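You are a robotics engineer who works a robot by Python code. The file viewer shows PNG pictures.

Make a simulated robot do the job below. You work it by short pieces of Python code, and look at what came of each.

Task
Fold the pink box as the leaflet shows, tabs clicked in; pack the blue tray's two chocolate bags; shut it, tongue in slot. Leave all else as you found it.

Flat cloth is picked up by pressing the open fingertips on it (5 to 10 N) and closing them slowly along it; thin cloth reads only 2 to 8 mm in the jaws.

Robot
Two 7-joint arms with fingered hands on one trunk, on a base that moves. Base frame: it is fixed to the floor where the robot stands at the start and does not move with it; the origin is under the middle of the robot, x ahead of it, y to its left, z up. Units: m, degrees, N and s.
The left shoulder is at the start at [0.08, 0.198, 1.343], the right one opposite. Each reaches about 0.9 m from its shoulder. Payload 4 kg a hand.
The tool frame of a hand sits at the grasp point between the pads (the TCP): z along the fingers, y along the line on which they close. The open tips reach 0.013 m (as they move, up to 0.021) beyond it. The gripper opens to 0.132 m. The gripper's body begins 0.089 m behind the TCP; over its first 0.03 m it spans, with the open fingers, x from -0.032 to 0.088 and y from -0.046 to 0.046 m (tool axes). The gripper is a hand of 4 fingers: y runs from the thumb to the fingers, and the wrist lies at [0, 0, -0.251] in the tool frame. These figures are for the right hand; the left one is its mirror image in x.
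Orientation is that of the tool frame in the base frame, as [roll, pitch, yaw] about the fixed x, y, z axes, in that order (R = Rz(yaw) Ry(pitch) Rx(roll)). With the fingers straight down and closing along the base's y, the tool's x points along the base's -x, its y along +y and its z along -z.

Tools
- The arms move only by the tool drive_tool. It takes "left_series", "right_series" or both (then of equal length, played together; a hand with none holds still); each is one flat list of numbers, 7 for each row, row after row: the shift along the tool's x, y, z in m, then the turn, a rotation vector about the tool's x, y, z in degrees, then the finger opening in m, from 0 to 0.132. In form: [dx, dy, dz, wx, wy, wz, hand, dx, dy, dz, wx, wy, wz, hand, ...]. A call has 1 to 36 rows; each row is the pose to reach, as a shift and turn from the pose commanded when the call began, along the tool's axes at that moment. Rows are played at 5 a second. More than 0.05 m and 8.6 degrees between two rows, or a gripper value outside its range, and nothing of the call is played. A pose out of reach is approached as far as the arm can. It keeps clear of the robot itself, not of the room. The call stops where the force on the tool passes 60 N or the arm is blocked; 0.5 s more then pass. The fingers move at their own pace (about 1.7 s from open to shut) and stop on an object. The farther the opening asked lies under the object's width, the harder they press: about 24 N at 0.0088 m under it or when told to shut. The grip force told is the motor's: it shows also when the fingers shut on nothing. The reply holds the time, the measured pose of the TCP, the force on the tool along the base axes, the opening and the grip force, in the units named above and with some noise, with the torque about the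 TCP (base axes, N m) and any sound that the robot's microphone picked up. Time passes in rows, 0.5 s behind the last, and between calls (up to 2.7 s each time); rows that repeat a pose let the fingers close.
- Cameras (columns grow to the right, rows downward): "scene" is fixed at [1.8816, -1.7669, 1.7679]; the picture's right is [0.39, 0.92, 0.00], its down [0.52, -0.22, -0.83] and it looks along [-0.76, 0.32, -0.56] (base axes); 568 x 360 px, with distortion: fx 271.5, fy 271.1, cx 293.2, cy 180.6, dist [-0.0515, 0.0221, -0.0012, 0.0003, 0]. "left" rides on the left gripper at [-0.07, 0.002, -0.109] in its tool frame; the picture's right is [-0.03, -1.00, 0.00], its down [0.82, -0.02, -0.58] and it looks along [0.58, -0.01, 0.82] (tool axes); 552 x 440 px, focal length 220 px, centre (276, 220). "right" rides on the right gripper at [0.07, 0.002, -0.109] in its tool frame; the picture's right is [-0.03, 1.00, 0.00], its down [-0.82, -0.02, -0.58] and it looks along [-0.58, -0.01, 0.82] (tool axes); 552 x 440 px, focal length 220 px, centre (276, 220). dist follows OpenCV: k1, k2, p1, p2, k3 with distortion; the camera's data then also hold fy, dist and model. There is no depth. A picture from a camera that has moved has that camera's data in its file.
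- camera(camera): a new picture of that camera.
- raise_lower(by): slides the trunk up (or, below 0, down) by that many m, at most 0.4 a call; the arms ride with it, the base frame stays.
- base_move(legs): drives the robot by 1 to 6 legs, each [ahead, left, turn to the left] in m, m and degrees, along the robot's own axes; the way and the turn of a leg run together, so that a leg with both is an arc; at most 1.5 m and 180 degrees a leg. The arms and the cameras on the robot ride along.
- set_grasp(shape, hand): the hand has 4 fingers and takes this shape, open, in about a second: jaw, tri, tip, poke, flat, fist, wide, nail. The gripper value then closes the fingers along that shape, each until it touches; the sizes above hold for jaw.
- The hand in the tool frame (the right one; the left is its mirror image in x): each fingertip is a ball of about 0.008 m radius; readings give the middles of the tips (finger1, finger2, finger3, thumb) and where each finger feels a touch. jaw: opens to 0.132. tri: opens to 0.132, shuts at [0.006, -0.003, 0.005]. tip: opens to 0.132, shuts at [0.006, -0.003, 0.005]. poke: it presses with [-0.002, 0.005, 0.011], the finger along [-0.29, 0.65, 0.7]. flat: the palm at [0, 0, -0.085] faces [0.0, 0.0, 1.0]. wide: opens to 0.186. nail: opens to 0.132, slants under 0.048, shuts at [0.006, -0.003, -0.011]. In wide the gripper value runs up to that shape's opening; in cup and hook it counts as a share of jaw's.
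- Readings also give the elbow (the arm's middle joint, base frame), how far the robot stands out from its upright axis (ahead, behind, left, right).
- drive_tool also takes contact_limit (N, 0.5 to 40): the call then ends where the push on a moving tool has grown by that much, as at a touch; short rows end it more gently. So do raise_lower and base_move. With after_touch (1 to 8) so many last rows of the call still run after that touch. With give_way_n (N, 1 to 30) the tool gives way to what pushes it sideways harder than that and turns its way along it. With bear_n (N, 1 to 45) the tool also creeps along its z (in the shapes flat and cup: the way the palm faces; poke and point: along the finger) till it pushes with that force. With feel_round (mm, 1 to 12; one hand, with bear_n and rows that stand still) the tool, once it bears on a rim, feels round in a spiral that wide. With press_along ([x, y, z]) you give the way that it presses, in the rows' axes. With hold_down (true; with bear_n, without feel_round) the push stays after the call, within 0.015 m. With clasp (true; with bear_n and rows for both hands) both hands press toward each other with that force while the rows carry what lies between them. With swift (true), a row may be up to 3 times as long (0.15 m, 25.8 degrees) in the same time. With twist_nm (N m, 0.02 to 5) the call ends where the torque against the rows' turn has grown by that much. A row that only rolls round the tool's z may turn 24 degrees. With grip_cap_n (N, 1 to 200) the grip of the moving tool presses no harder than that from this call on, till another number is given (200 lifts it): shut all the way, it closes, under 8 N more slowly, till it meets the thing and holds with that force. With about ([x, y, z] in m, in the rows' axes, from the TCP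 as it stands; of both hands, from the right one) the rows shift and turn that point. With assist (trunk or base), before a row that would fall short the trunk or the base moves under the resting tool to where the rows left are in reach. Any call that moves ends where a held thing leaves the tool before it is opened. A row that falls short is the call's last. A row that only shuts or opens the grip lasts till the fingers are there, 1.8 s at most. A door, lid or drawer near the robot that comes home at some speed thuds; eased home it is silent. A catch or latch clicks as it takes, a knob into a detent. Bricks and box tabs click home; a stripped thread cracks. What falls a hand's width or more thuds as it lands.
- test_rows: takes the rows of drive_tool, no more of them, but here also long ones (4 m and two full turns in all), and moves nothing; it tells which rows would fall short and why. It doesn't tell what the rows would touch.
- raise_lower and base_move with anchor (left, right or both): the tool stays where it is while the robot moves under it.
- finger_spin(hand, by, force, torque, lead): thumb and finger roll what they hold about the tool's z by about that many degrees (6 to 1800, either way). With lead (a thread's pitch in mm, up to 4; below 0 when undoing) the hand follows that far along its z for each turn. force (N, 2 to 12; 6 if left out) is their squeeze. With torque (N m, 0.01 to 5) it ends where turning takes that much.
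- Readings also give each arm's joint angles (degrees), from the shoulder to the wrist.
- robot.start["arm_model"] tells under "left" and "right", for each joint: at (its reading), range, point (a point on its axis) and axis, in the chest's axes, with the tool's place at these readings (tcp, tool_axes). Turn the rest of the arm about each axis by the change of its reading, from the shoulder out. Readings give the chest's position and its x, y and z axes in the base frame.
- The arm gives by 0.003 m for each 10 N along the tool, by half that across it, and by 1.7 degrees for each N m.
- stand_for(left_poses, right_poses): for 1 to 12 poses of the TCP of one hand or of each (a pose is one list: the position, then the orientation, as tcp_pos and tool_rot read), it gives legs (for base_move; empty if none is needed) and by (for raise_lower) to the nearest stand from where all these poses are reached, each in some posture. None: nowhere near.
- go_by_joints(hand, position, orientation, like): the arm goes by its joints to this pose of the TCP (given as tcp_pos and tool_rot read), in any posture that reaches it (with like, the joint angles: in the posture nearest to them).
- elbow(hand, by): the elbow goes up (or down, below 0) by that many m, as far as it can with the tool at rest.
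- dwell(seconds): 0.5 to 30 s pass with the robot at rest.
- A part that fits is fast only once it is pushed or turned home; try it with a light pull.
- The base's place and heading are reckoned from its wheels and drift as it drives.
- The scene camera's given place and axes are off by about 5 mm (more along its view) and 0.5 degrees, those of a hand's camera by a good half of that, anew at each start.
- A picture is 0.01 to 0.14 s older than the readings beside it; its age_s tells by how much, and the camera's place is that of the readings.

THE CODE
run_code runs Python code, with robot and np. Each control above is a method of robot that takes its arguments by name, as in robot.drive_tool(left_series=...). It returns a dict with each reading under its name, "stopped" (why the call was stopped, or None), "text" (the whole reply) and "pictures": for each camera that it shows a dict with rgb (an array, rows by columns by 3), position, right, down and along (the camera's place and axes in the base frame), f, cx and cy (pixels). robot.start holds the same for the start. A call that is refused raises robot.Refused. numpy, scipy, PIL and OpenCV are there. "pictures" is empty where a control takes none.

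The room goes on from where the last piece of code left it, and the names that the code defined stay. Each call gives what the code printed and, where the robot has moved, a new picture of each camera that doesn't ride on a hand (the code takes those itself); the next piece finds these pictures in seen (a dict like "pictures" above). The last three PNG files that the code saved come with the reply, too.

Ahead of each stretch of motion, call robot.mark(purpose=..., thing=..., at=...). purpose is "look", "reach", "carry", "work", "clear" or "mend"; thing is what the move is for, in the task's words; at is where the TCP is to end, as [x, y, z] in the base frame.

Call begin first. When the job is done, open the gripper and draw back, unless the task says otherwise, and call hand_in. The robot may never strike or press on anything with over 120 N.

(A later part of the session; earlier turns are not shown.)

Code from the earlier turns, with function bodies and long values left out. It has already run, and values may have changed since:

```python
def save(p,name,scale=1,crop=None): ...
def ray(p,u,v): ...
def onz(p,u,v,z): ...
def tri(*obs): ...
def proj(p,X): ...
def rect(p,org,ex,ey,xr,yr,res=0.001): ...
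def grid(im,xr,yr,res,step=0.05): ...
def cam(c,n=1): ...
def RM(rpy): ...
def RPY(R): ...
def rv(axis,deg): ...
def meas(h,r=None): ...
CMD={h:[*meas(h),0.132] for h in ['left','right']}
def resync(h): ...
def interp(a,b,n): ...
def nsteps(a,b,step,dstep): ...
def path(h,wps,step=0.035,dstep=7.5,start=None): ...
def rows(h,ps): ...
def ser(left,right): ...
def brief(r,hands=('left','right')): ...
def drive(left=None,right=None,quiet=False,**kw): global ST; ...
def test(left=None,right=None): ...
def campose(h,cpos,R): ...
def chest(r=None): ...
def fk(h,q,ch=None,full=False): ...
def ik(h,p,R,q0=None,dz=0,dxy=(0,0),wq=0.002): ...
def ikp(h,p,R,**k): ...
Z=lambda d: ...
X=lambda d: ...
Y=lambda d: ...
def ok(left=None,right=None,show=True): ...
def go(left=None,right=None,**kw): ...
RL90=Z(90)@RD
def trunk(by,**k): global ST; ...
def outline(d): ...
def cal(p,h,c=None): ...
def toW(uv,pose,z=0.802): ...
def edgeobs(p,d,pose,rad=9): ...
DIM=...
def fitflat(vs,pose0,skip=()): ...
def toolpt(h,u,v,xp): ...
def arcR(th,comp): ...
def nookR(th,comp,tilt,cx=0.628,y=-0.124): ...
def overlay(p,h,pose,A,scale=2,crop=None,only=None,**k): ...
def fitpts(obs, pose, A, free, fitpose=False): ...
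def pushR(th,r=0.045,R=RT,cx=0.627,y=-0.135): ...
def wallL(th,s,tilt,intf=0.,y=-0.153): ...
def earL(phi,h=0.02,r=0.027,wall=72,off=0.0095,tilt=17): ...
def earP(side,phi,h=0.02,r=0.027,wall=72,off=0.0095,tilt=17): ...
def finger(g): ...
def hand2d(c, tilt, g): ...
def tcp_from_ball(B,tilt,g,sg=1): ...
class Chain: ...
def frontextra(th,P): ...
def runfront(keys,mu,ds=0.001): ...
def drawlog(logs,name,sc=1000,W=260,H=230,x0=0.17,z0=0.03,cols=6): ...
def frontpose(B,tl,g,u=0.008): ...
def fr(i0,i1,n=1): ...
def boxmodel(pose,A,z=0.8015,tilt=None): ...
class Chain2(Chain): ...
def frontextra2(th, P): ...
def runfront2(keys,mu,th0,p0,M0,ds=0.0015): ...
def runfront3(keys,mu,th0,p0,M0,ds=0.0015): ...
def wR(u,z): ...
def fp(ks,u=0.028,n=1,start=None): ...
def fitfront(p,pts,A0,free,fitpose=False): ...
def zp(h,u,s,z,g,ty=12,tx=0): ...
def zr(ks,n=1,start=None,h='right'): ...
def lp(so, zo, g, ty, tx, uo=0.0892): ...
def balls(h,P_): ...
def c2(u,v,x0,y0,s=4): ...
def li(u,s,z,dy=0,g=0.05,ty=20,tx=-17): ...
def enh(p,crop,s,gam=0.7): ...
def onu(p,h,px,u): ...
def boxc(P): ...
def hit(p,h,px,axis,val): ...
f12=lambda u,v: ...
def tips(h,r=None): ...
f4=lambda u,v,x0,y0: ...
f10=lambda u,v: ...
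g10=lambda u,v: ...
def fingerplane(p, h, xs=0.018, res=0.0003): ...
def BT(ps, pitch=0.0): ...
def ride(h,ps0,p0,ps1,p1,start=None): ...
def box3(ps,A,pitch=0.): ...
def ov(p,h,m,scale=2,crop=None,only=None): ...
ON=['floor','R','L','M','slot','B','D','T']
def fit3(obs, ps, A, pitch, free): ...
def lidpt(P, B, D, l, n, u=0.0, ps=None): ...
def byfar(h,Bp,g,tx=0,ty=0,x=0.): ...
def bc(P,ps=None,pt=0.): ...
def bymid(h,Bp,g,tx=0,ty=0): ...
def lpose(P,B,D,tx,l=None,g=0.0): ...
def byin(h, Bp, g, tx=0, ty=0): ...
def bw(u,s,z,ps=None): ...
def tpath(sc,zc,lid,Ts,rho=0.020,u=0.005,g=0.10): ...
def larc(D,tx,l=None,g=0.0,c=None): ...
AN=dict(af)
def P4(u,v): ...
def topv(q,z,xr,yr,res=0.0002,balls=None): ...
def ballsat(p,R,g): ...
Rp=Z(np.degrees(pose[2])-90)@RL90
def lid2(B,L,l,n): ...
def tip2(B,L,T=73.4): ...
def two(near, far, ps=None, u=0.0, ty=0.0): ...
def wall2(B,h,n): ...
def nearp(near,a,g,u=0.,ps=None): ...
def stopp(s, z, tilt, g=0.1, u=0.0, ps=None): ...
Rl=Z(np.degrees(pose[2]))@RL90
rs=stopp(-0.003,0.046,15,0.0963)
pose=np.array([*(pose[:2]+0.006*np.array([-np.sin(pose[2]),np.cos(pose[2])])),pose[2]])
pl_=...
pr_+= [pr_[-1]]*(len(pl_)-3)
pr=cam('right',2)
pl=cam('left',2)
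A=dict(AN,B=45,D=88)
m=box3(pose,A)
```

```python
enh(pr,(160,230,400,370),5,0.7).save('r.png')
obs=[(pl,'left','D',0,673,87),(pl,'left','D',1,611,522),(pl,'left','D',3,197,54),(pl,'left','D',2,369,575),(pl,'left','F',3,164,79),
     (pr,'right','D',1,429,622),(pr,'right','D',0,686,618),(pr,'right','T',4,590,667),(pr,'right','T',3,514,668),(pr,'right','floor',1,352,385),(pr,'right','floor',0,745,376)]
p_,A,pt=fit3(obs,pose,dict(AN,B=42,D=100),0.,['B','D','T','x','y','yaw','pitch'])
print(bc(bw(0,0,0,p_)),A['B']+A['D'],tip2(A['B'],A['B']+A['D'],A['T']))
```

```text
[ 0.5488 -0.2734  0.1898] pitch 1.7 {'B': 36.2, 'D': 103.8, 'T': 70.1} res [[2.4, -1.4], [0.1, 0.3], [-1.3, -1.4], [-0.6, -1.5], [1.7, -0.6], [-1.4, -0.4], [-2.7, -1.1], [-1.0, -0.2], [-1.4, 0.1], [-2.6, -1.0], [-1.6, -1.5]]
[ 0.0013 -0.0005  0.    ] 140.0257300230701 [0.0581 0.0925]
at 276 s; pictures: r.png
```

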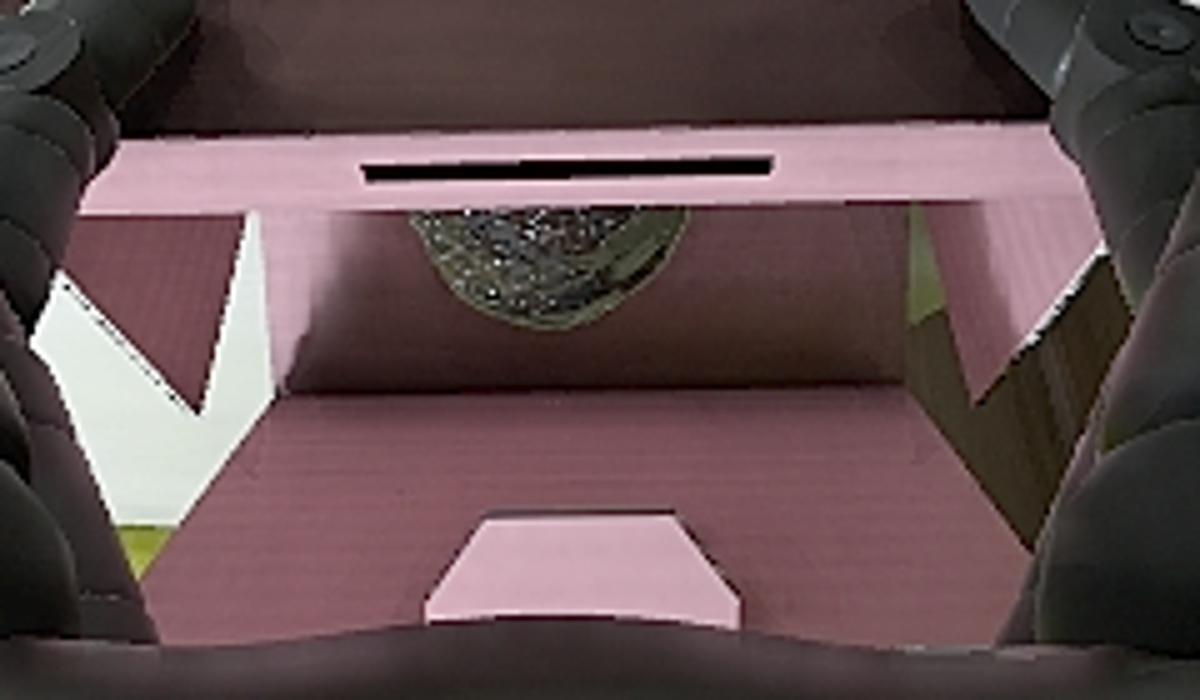

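```python
def crease(B): b=np.radians(B);return np.array([DIM['D']+DIM['Hb']*np.cos(b),DIM['Hb']*np.sin(b)])
def farp(far,a,g,u=0.,ps=None):
    pp=pose if ps is None else ps
    R=Z(np.degrees(pp[2]))@X(-a)@RL90
    return bw(u,far[0],far[1],pp)-R@np.array([0,-(g/2+0.008),0.005]),R,g
def farB(B,ang=-25,d=0.0095): return crease(B)+d*np.array([np.cos(np.radians(ang)),np.sin(np.radians(ang))])
def show(w,B):
    p_,R_,g_=w[:3];near=bc(p_+R_@[0,g_/2+0.008,0.005])[1:];far=bc(p_+R_@[0,-g_/2-0.008,0.005])[1:]
    d=near-crease(B);L=np.degrees(np.arctan2(d[1],d[0])+np.arcsin(0.010/np.linalg.norm(d)))
    print('B',B,'near',near.round(4),'far',far.round(4),'l %.3f L %.1f'%(np.linalg.norm(d),L),'tip',tip2(B,L,72).round(4))
G=0.088
W=[(farp((0.184,0.052),25.5,0.08),40),(farp((0.175,0.039),29,G),42),(farp(farB(45),29,G),45),(farp(farB(52),28.5,G),52),(farp(farB(60),28,G),60),(farp(farB(68,-28),26.5,G),68),(farp(farB(75,-30),25,G),75)]
for w,B in W: show(w,B);ikp('left',w[0],w[1])
pl_=path('left',[(*w,2) for w,B in W])
test(pl_)
```

```text
B 40 near [0.0974 0.0933] far [0.184 0.052] l 0.083 L 148.2 tip [0.0494 0.0794]
left [ 0.531 -0.189  0.878] [-13.  56.   6.  25. 134. 144. -31.] err 0.000 0.0 margin 20 j6
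B 42 near [0.084  0.0894] far [0.175 0.039] l 0.090 L 155.2 tip [0.0441 0.067 ]
left [ 0.533 -0.199  0.87 ] [-13.  63.  -3.  24. 137. 142. -30.] err 0.000 0.0 margin 22 j4
B 45 near [0.0764 0.0917] far [0.1674 0.0412] l 0.095 L 156.7 tip [0.0412 0.0664]
left [ 0.535 -0.207  0.872] [-14.  55.   8.  23. 133. 147. -33.] err 0.000 0.0 margin 17 j6
B 52 near [0.0701 0.096 ] far [0.1615 0.0464] l 0.095 L 157.2 tip [0.0352 0.0705]
left [ 0.536 -0.213  0.877] [-14.  48.  19.  20. 131. 149. -34.] err 0.000 0.0 margin 15 j6
B 60 near [0.0623 0.1002] far [0.1541 0.0514] l 0.095 L 157.8 tip [0.0276 0.0743]
left [ 0.537 -0.22   0.881] [-14.  43.  28.  19. 130. 151. -35.] err 0.000 0.0 margin 13 j6
B 68 near [0.0528 0.1013] far [0.1459 0.0549] l 0.095 L 159.7 tip [0.019  0.0742]
left [ 0.539 -0.229  0.884] [-15.  36.  37.  18. 128. 152. -35.] err 0.000 0.0 margin 12 j6
B 75 near [0.044 0.101] far [0.1383 0.0571] l 0.095 L 161.6 tip [0.0112 0.0729]
left [ 0.54  -0.237  0.885] [-16.  30.  44.  17. 128. 152. -35.] err 0.000 0.0 margin 12 j6
every row is in reach
left fingertips at the last pose, as now bent (base frame): [[0.53, -0.28, 0.9], [0.565, -0.274, 0.899], [0.551, -0.199, 0.864], [0.515, -0.205, 0.863]]
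at 276 s; pictures: scene
```

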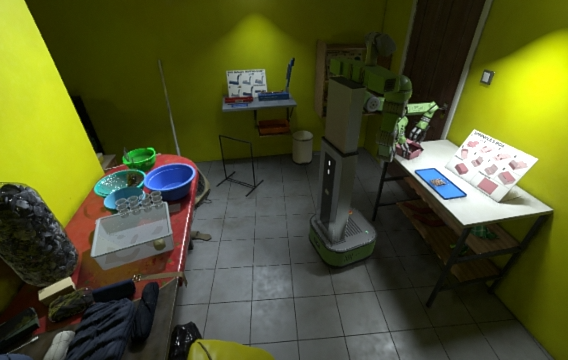

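```python
pl_=path('left',[(*w,2) for w,B in W[:2]])
robot.mark(purpose='work',thing='lid and back wall of the pink box',at=[float(v) for v in W[-1][0][0]])
r=go(pl_)
print(tips('left'))
pr=cam('right',2);pl=cam('left',2)
A=dict(AN,B=42,D=113,T=71);m=box3(pose,A)
ov(pr,'right',m,4,(130,170,430,380),only=ON).save('r.png');ov(pl,'left',m,2,only=ON).save('l.png')
```

```text
clock: 277.8
left_tcp_pos: [0.5323, -0.2006, 0.8706]
left_tool_rot: [150.7, -0.1, 10.9]
left_force: [0.2, 0.0, 0.8]
left_wrist_torque: [-0.03, -0.02, 0.0]
left_width: 0.087
left_finger_force: 0.0
right_tcp_pos: [0.5626, -0.3564, 0.8459]
right_tool_rot: [179.8, 14.9, -79.2]
right_force: [0.7, -0.2, 0.9]
right_wrist_torque: [-0.02, -0.04, 0.0]
right_width: 0.0963
right_finger_force: 0.2
left joints allow a turn about the tool's z of: [150.0, -200.0]
[[-0.0194  0.0843  0.0894]
 [ 0.017   0.083   0.0909]
 [ 0.0166  0.1743  0.0395]
 [-0.0198  0.1736  0.0402]]
at 278 s; pictures: scene, r.png, l.png
```

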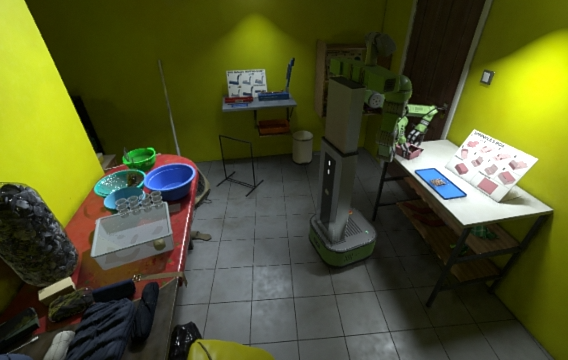

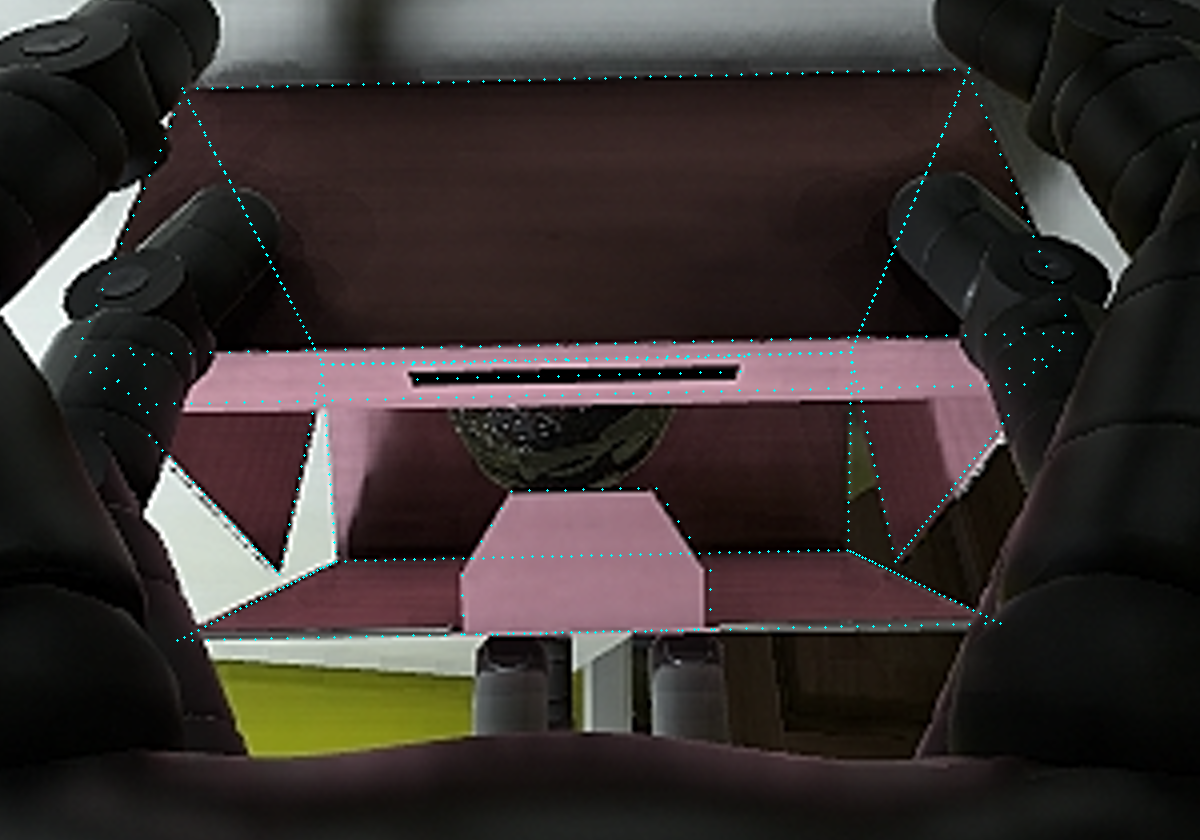

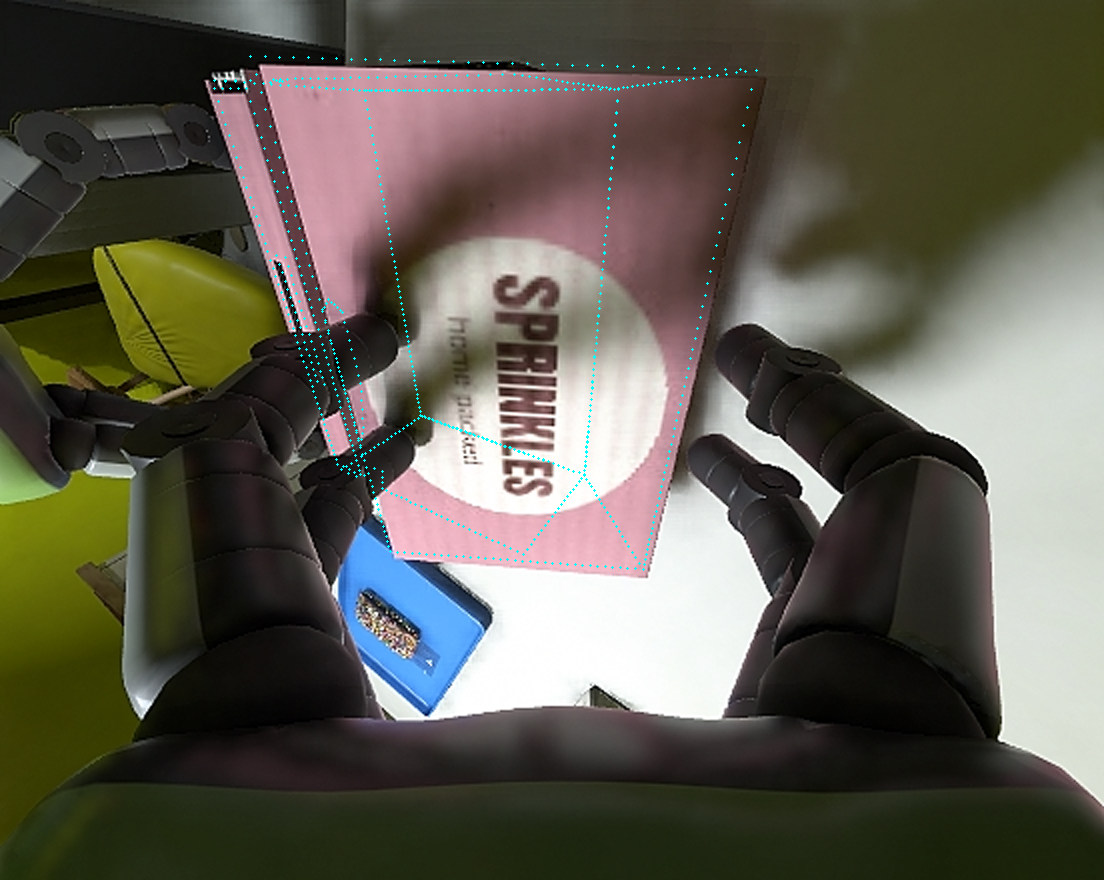

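```python
pl_=path('left',[(*w,2) for w,B in W[2:]])
r=go(pl_)
print(tips('left'),tips('right'))
pr=cam('right',3);pl=cam('left',2)
A=dict(AN,B=75,D=86.6,T=71);m=box3(pose,A)
ov(pr,'right',m,4,(130,170,430,380),only=ON).save('r.png');ov(pl,'left',m,2,only=ON).save('l.png');enh(pr,(160,230,400,370),5,0.7).save('r2.png')
```

```text
clock: 280.8
left_tcp_pos: [0.5379, -0.2362, 0.8865]
left_tool_rot: [154.6, 0.0, 11.0]
left_force: [0.0, 0.1, 0.4]
left_wrist_torque: [0.01, -0.01, 0.01]
left_width: 0.0874
left_finger_force: 0.1
right_tcp_pos: [0.5626, -0.3564, 0.8459]
right_tool_rot: [179.8, 14.9, -79.2]
right_force: [0.3, -0.8, 0.4]
right_wrist_torque: [0.01, 0.01, 0.02]
right_width: 0.0964
right_finger_force: 0.1
right_touch: [-, [-0.0266, 0.0581, 0.0073], -, -]
left joints allow a turn about the tool's z of: [140.0, -210.0]
[[-0.0201  0.0458  0.1036]
 [ 0.0158  0.0457  0.1034]
 [ 0.0158  0.1392  0.0578]
 [-0.0211  0.1395  0.0591]] [[-0.057  -0.0434  0.0362]
 [-0.0582 -0.0096  0.0443]
 [ 0.0568 -0.0088  0.0439]
 [ 0.057  -0.0441  0.0349]]
at 281 s; pictures: scene, r.png, l.png, r2.png
```

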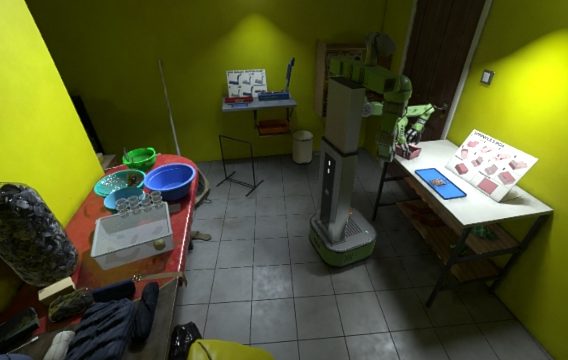

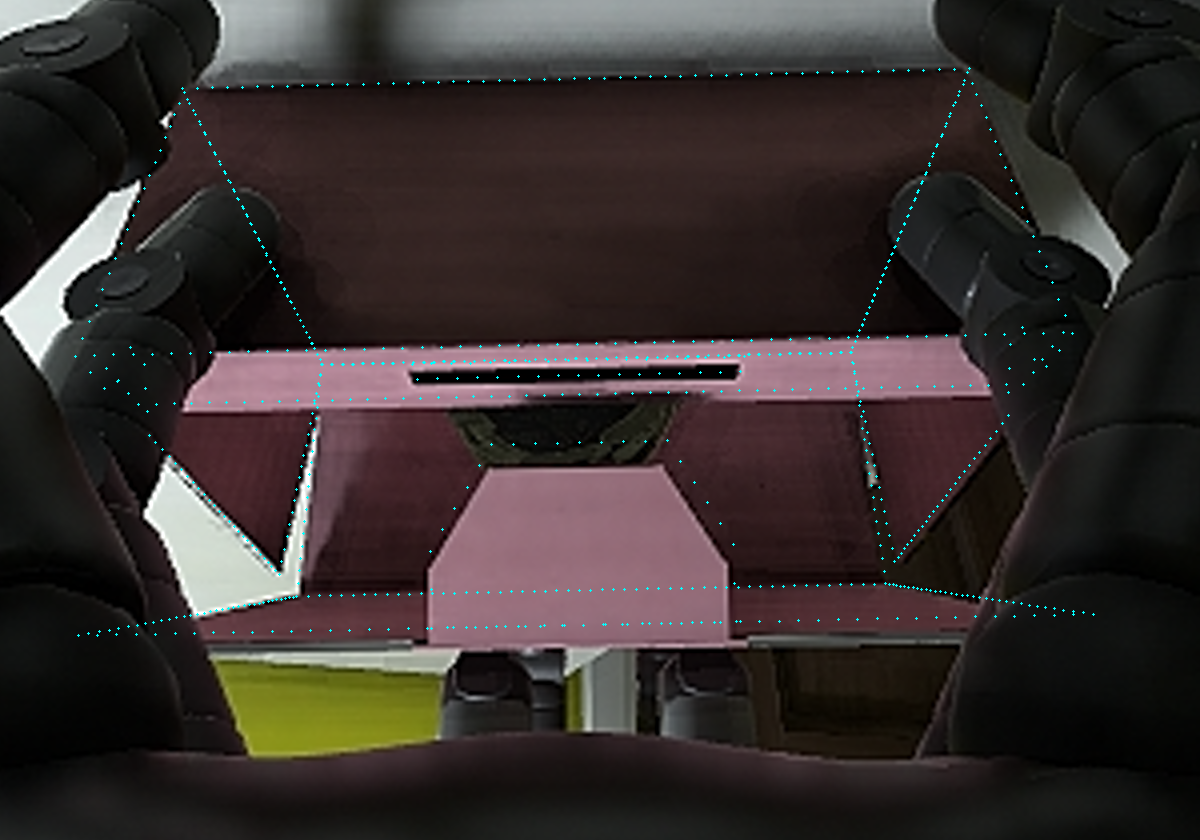

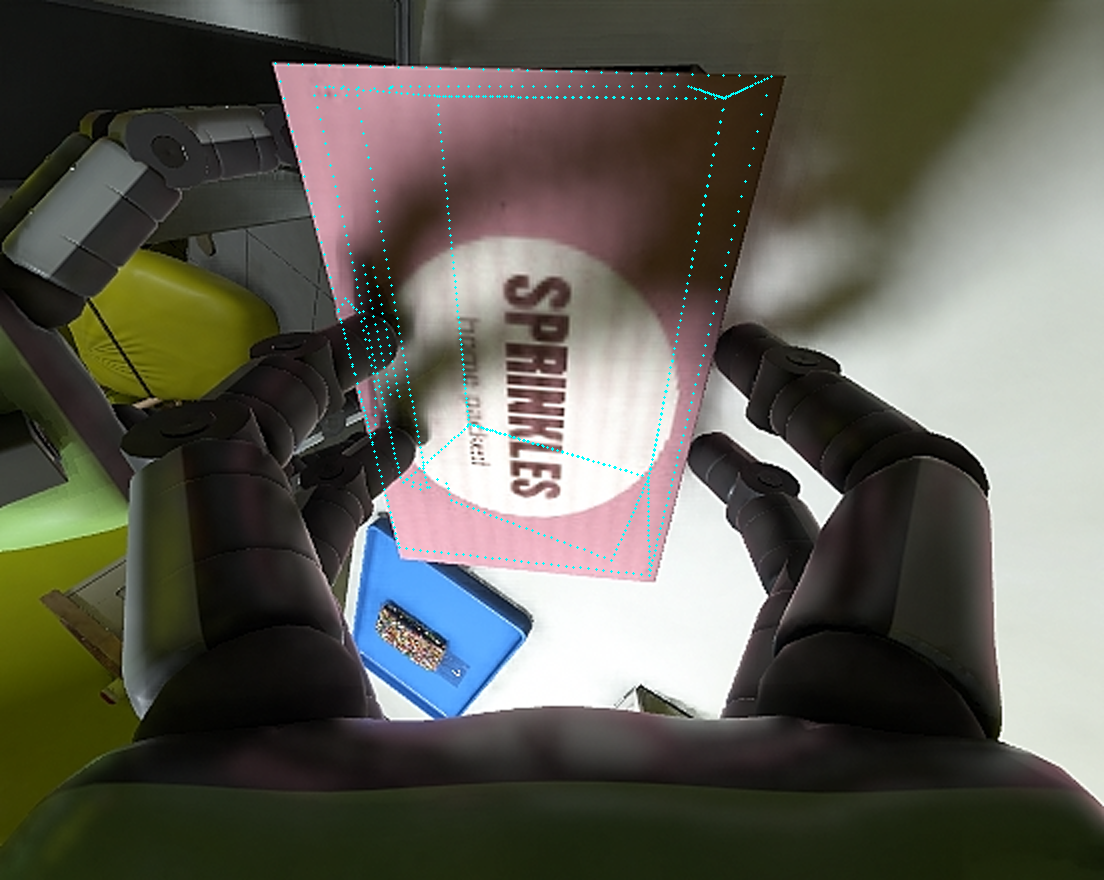

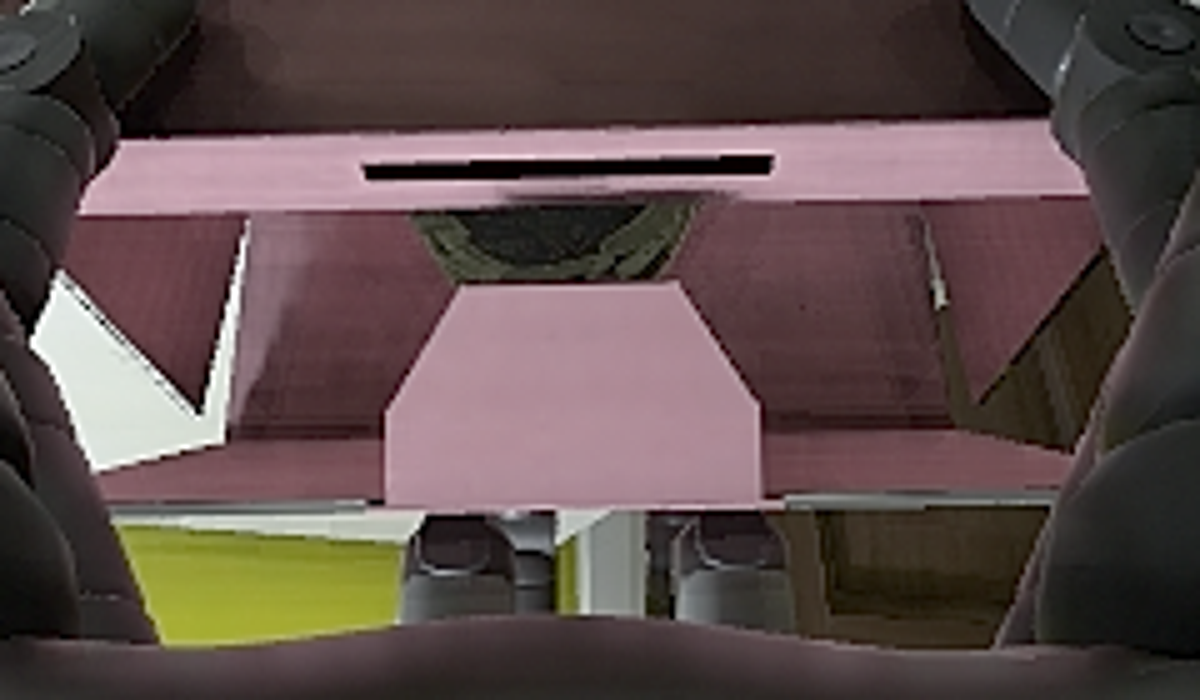

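```python
def Q(u,v,o=(160,230),k=5): return (o[0]+(u+0.5)/k-0.5,o[1]+(v+0.5)/k-0.5)
def Q2(u,v,**k): x=Q(u,v,**k);return (2*x[0]+0.5,2*x[1]+0.5)
obs=[(pl,'left','D',3,274,64),(pl,'left','D',2,401,557),
     (pr,'right','D',1,*Q2(225,441)),(pr,'right','D',0,*Q2(953,428)),(pr,'right','T',4,*Q2(679,282)),(pr,'right','T',3,*Q2(463,286)),(pr,'right','T',0,*Q2(762,503)),(pr,'right','T',1,*Q2(386,505))]
p_,A,pt=fit3(obs,pose,dict(AN,B=75,D=85,T=71),0.,['B','D','T'])
print('L',A['B']+A['D'],'tip',tip2(A['B'],A['B']+A['D'],A['T']))
for z in (0.0615,0.0625,0.0635):
    print(z,[hit(pr,'right',Q(*px),2,z).round(4)[:2].tolist() for px in ((362,166),(773,156),(365,181),(774,171),(560,130),(300,213))])
for s in (0.008,0.012,0.016): print(s,hit(pr,'right',Q(463,286),1,s).round(4),hit(pr,'right',Q(679,282),1,s).round(4))
for s in (0.026,0.030,0.034): print(s,hit(pr,'right',Q(386,505),1,s).round(4),hit(pr,'right',Q(762,503),1,s).round(4))
print(bc(cal(pr,'right')['position']))
print(box3(pose,A)['T'][:, :].round(4)[:1],[bc(v).round(4).tolist() for v in box3(pose,A)['T']])
```

```text
[ 0.5474 -0.2731  0.1901] pitch 0.0 {'B': 73.2, 'D': 86.8, 'T': 69.7} res [[0.5, -1.1], [-0.2, -1.7], [-0.3, 0.8], [0.2, 0.3], [1.2, -0.2], [0.2, -0.0], [1.5, 0.0], [1.0, 1.2]]
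L 159.96637524498766 tip [0.0126 0.0764]
0.0615 [[0.0278, 0.0081], [-0.0264, 0.0079], [0.0282, 0.0123], [-0.027, 0.0121], [0.0014, 0.0], [0.0389, 0.0213]]
0.0625 [[0.0274, 0.0063], [-0.0261, 0.0061], [0.0277, 0.0104], [-0.0267, 0.0102], [0.0013, -0.0017], [0.0383, 0.0192]]
0.0635 [[0.027, 0.0045], [-0.0258, 0.0043], [0.0273, 0.0085], [-0.0263, 0.0083], [0.0012, -0.0034], [0.0378, 0.0172]]
0.008 [0.0135 0.008  0.0783] [-0.0129  0.008   0.0784]
0.012 [0.0141 0.012  0.0766] [-0.0132  0.012   0.0767]
0.016 [0.0146 0.016  0.075 ] [-0.0135  0.016   0.0751]
0.026 [0.0238 0.026  0.0986] [-0.0224  0.026   0.0992]
0.03 [0.0245 0.03   0.0976] [-0.0229  0.03    0.0983]
0.034 [0.0253 0.034  0.0967] [-0.0235  0.034   0.0974]
[-0.0029 -0.1211  0.1325]
[[ 0.5287 -0.3029  0.8991]] [[-0.024, 0.031, 0.0981], [0.024, 0.031, 0.0981], [0.024, 0.0233, 0.0889], [0.014, 0.0126, 0.0764], [-0.014, 0.0126, 0.0764], [-0.024, 0.0233, 0.0889]]
at 281 s; pictures: none, as the robot has not moved
```

```python
B0,L0=73.2,160.0
pc_,Rc_,gc_=CMD['left']
near0=bc(pc_+Rc_@[0,gc_/2+0.008,0.005])[1:];far0=bc(pc_+Rc_@[0,-gc_/2-0.008,0.005])[1:];u0=bc(pc_)[0]
def hp(B,L,dn=0.,df=(0,0),du=0.):
    near=near0+lid2(B,L,0.095,0.011-dn)-lid2(B0,L0,0.095,0.011);far=far0+crease(B)-crease(B0)+np.array(df)
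    d=near-far;a=np.degrees(np.arctan2(d[1],-d[0]))
    return farp(far,a,gc_,u0+du)
for B,L in ((73.2,167),(76,167.5),(80,171),(85,176),(90,180)):
    w=hp(B,L);print(B,L,tip2(B,L,70).round(4),lid2(B,L,DIM['Ld'],0).round(4),bc(w[0]+w[1]@[0,gc_/2+0.008,0.005]).round(4))
robot.mark(purpose='work',thing='tongue into the slot',at=[float(v) for v in hp(90,180)[0]])
r=go(path('left',[(*hp(73.2,166.8),4)]))
print(tips('left'))
pr=cam('right',3);pl=cam('left',2)
enh(pr,(220,240,340,330),10,0.7).save('r2.png');save(pl,'l.png',2)
```

```text
73.2 167 [0.0117 0.0615] [0.0273 0.0855] [-0.      0.0397  0.0902]
76 167.5 [0.0087 0.0613] [0.024  0.0854] [-0.      0.0364  0.0902]
80 171 [0.0046 0.0549] [0.0184 0.0798] [-0.      0.0304  0.0856]
85 176 [0.0002 0.0452] [0.0118 0.0713] [-0.      0.0231  0.0782]
90 180 [-0.0037  0.0372] [0.006 0.064] [0.     0.0165 0.0719]
clock: 281.9
left_tcp_pos: [0.5404, -0.24, 0.8829]
left_tool_rot: [161.1, 0.1, 11.0]
left_force: [-0.1, 0.4, 0.8]
left_wrist_torque: [-0.03, 0.01, 0.02]
left_width: 0.0874
left_finger_force: 0.1
right_tcp_pos: [0.5627, -0.3565, 0.8459]
right_tool_rot: [179.8, 14.9, -79.2]
right_force: [0.1, -0.8, -0.8]
right_wrist_torque: [-0.01, -0.01, 0.01]
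right_width: 0.0964
right_finger_force: 0.0
left joints allow a turn about the tool's z of: [150.0, -210.0]
[[-0.0183  0.0399  0.0943]
 [ 0.0176  0.0398  0.0941]
 [ 0.0175  0.1378  0.0594]
 [-0.0194  0.138   0.0607]]
at 282 s; pictures: scene, r2.png, l.png
```

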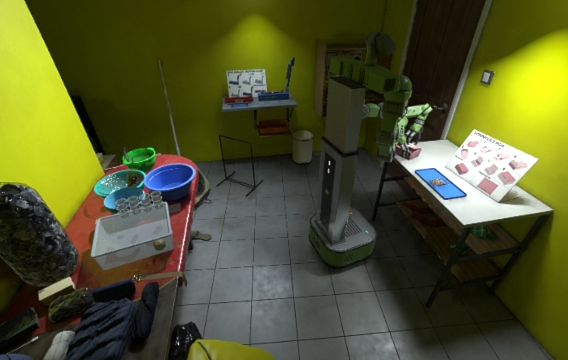

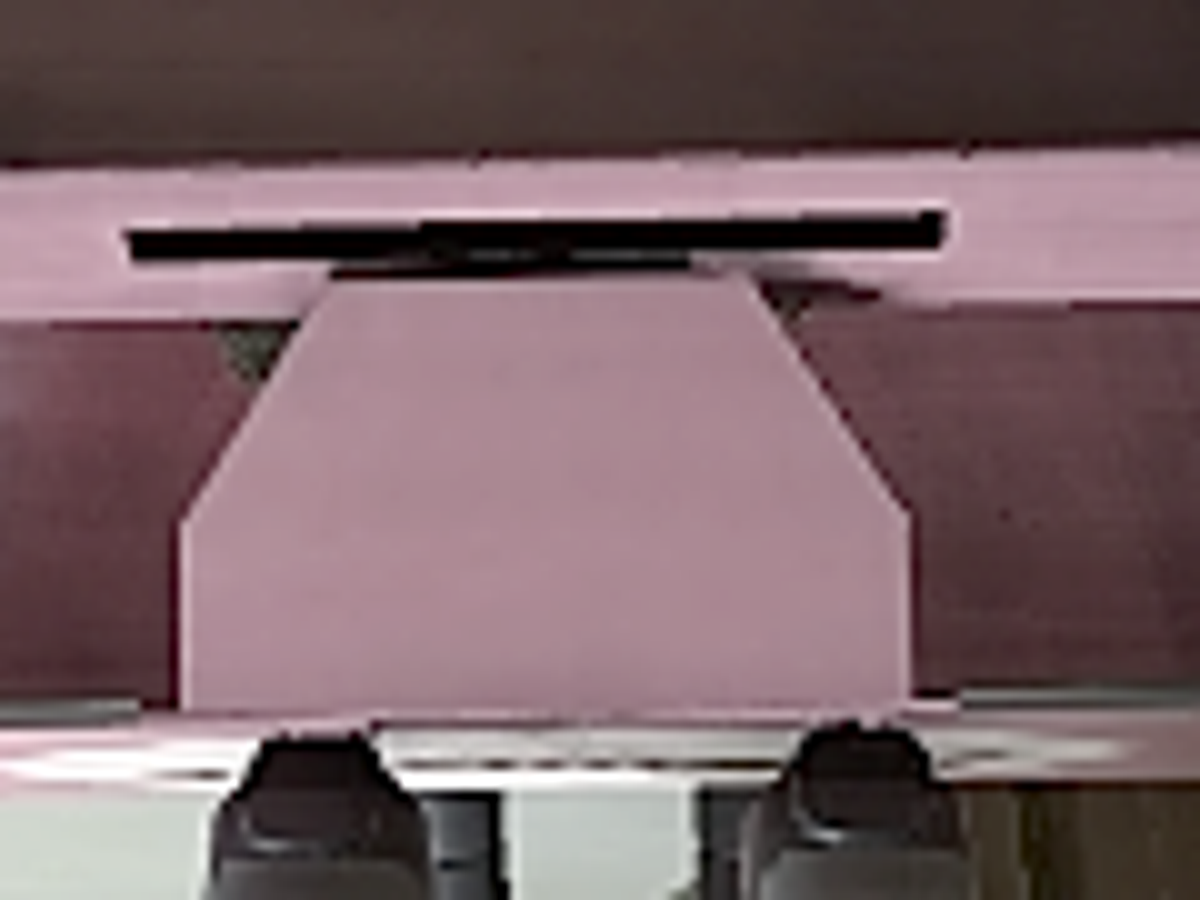

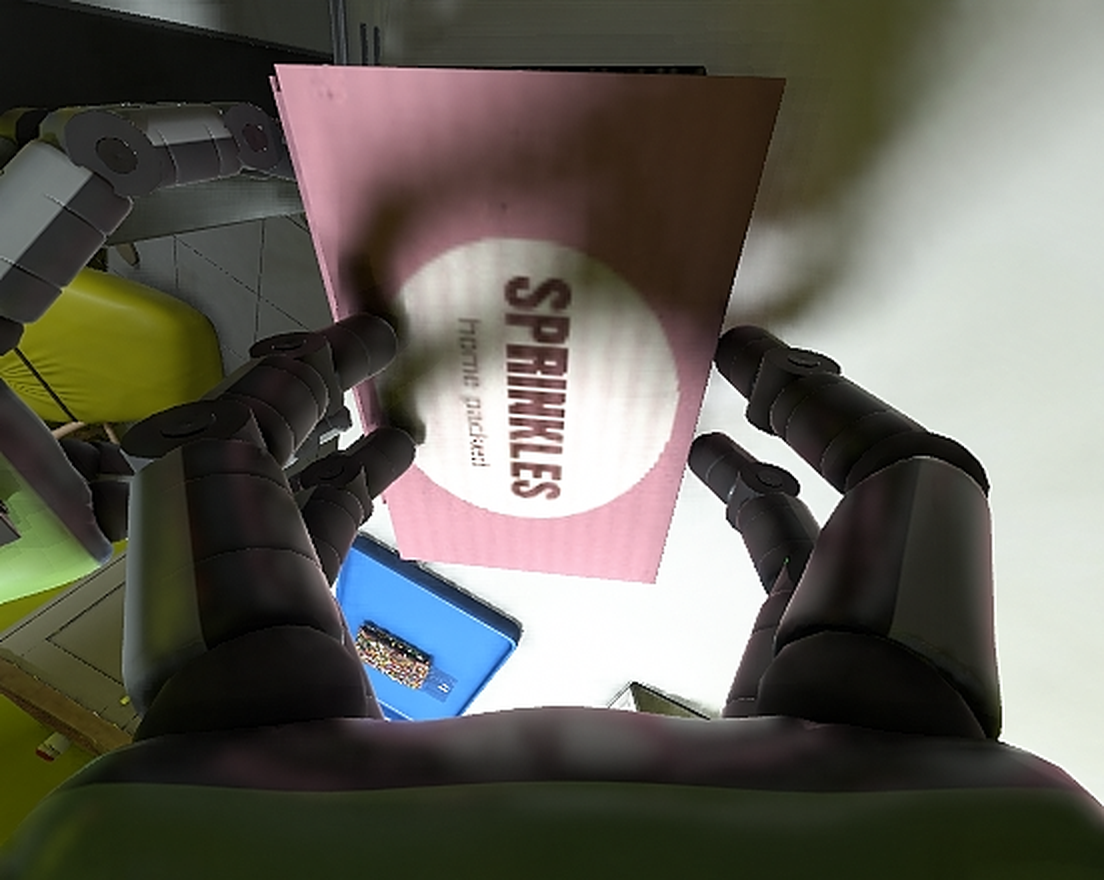

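```python
for B,L in ((73.2,166.8),(75,168),(76.5,169.5)): print(tip2(B,L,70).round(4))
r=go(path('left',[(*hp(75,168,df=(0,-0.0005)),2),(*hp(76.3,169.6,df=(0,-0.001)),2)]))
print(tips('left'))
pr=cam('right',3);pl=cam('left',2)
enh(pr,(220,240,340,330),10,0.7).save('r2.png');save(pl,'l.png',2)
```

```text
[0.0117 0.062 ]
[0.0098 0.06  ]
[0.0083 0.0573]
clock: 282.9
left_tcp_pos: [0.5405, -0.2447, 0.8803]
left_tool_rot: [162.9, 0.2, 11.0]
left_force: [1.0, 0.8, -0.3]
left_wrist_torque: [0.0, -0.02, -0.03]
left_width: 0.0867
left_finger_force: 0.1
left_touch: [-, -, -, [-0.0181, -0.0449, 0.0053]]
right_tcp_pos: [0.5626, -0.3564, 0.8459]
right_tool_rot: [179.8, 14.9, -79.2]
right_force: [1.2, -1.3, 0.9]
right_wrist_torque: [-0.04, 0.02, 0.01]
right_width: 0.0964
right_finger_force: 0.0
left joints allow a turn about the tool's z of: [150.0, -210.0]
[[-0.0191  0.0349  0.0902]
 [ 0.0168  0.0348  0.0899]
 [ 0.0172  0.134   0.0593]
 [-0.0203  0.134   0.0597]]
at 283 s; pictures: scene, r2.png, l.png
```

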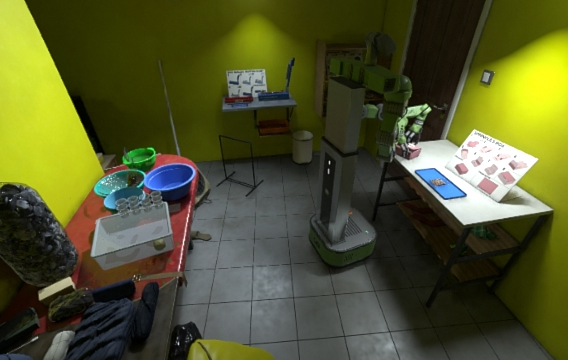

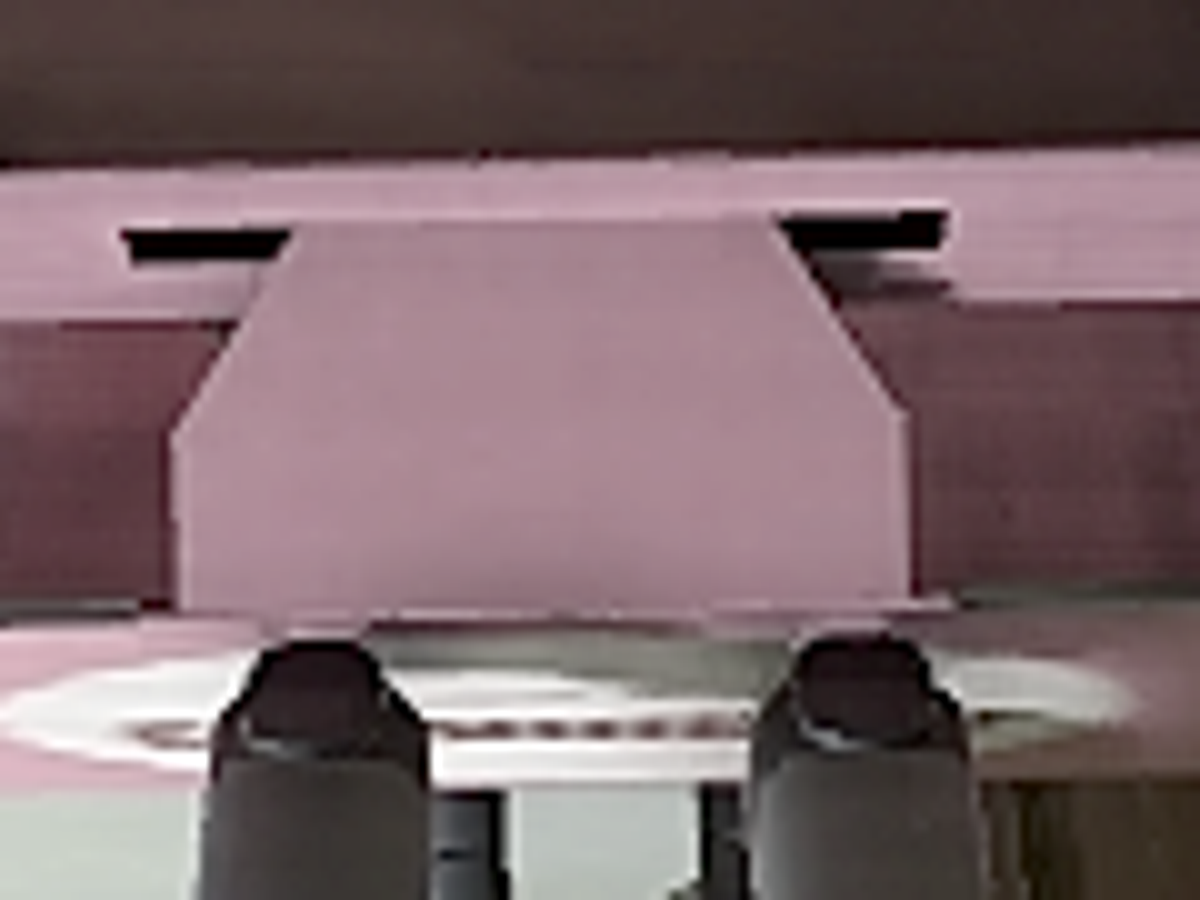

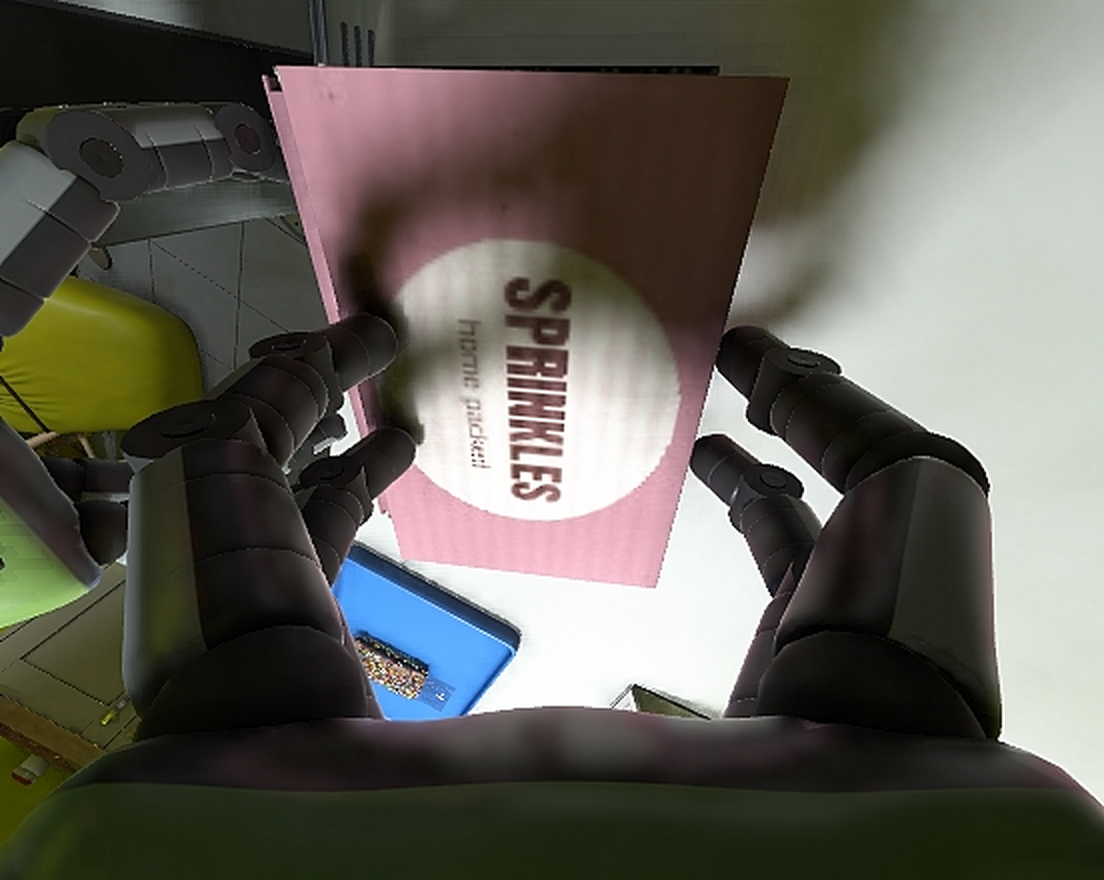

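```python
df=(0,-0.002)
r=go(path('left',[(*hp(79.5,171.2,df=df),2),(*hp(82.5,173.6,df=df),2),(*hp(85,176.5,df=df),2)]),contact_limit=8)
print(tips('left'))
pr=cam('right',3);pl=cam('left',2)
enh(pr,(160,230,400,370),5,0.7).save('r2.png');save(pl,'l.png',2)
```

```text
clock: 284.6
left_tcp_pos: [0.5418, -0.2563, 0.8759]
left_tool_rot: [168.7, 0.1, 10.8]
left_force: [-0.1, 1.0, -0.9]
left_wrist_torque: [0.0, -0.03, 0.0]
left_width: 0.0885
left_finger_force: 0.1
left_touch: [-, -, [0.0174, -0.0449, 0.0064], [-0.0176, -0.0447, 0.0066]]
right_tcp_pos: [0.5626, -0.3565, 0.8458]
right_tool_rot: [179.8, 14.9, -79.1]
right_force: [0.1, -1.1, -0.6]
right_wrist_torque: [-0.04, -0.05, 0.04]
right_width: 0.0964
right_finger_force: 0.1
right_touch: [-, [-0.0251, 0.0585, 0.0071], -, -]
left joints allow a turn about the tool's z of: [150.0, -210.0]
[[-0.0202  0.0225  0.0805]
 [ 0.0157  0.0223  0.0803]
 [ 0.0159  0.1247  0.0603]
 [-0.0203  0.1244  0.0587]]
at 285 s; pictures: scene, r2.png, l.png
```

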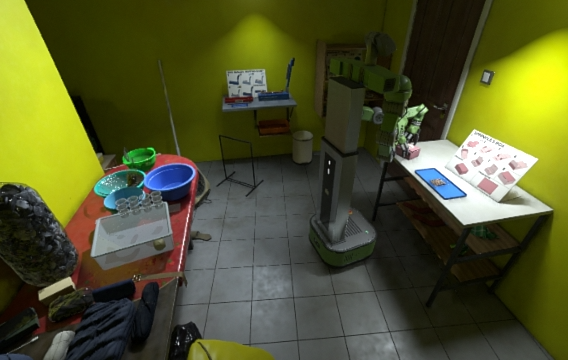

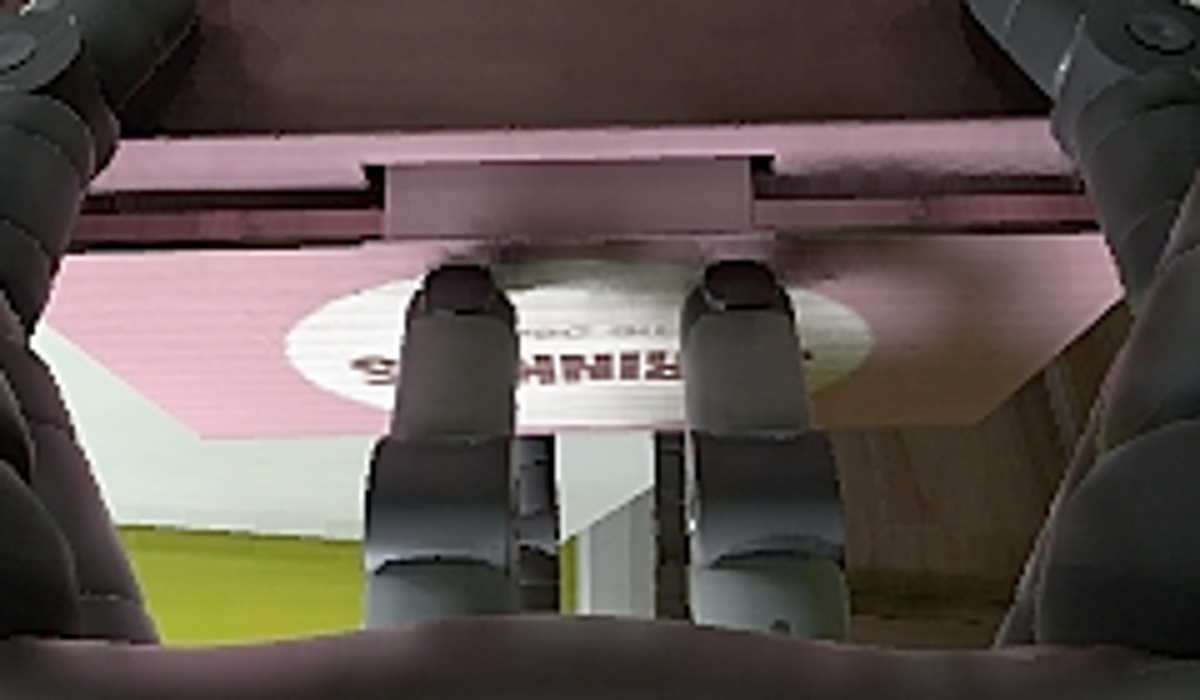

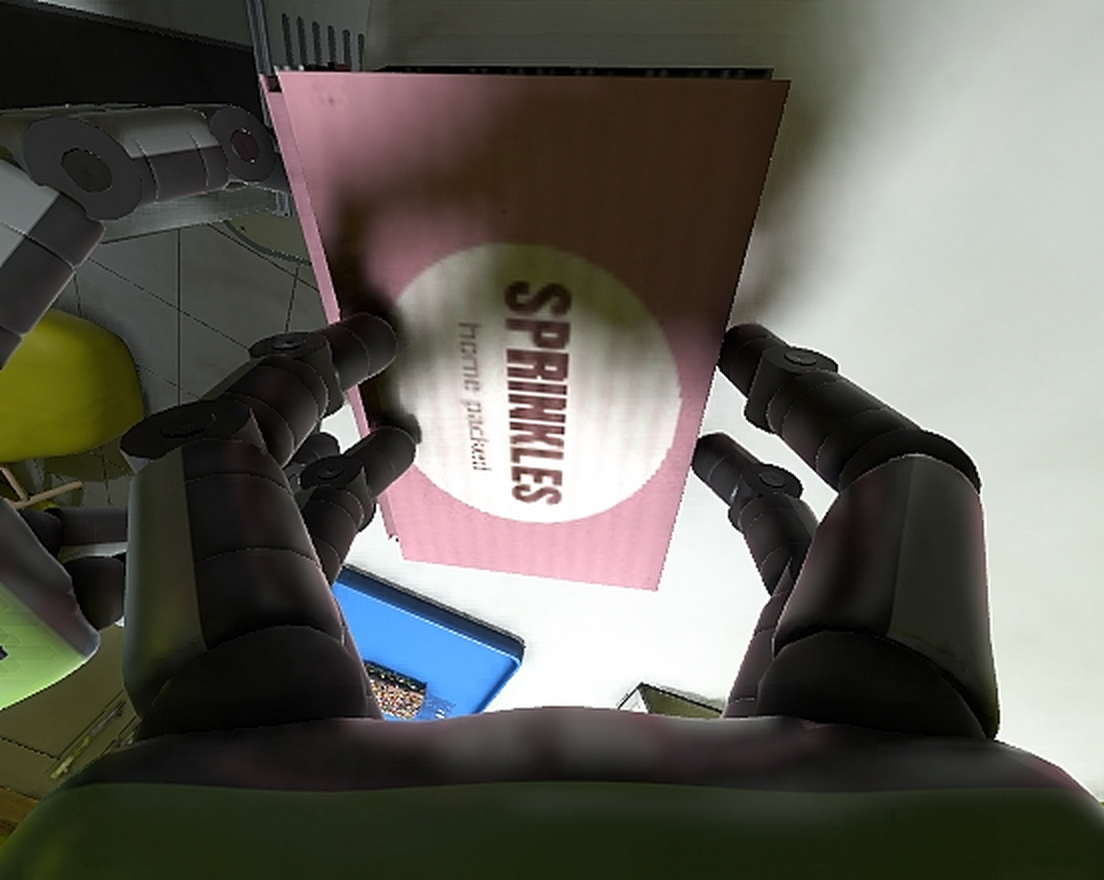

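```python
r=go(path('left',[(*hp(87,179,df=df),2),(*hp(88.3,181,df=df),2),(*hp(88.8,182.8,df=df),3)]),contact_limit=6)
print(tips('left'))
pr=cam('right',3);pl=cam('left',2)
enh(pr,(160,230,400,370),5,0.7).save('r2.png');save(pl,'l.png',2)
```

```text
resync left
clock: 286.6
left_tcp_pos: [0.543, -0.2601, 0.8747]
left_tool_rot: [173.3, 0.0, 10.8]
left_force: [0.0, 3.1, 3.0]
left_wrist_torque: [-0.13, -0.05, 0.02]
left_width: 0.089
left_finger_force: 0.1
left_touch: [[-0.018, 0.055, 0.0146], [0.0194, 0.0554, 0.0134], [0.0186, -0.0448, 0.0064], [-0.0185, -0.0452, 0.006]]
right_tcp_pos: [0.5628, -0.3566, 0.8462]
right_tool_rot: [179.8, 14.8, -79.1]
right_force: [0.2, -3.2, -0.5]
right_wrist_torque: [-0.06, -0.01, -0.01]
right_width: 0.0995
right_finger_force: 0.0
right_touch: [-, [-0.025, 0.0584, 0.007], [-0.0256, -0.0578, 0.0063], -]
left joints allow a turn about the tool's z of: [160.0, -210.0]
heard: click
stopped in row 7 (left hand): the force on the tool changed by as much as was asked; the commanded pose now lies on the row's line, as far along as the tool got
[[-0.0204  0.0177  0.0736]
 [ 0.0162  0.018   0.0749]
 [ 0.0159  0.1213  0.0626]
 [-0.0196  0.1208  0.0627]]
at 287 s; pictures: scene, r2.png, l.png
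```

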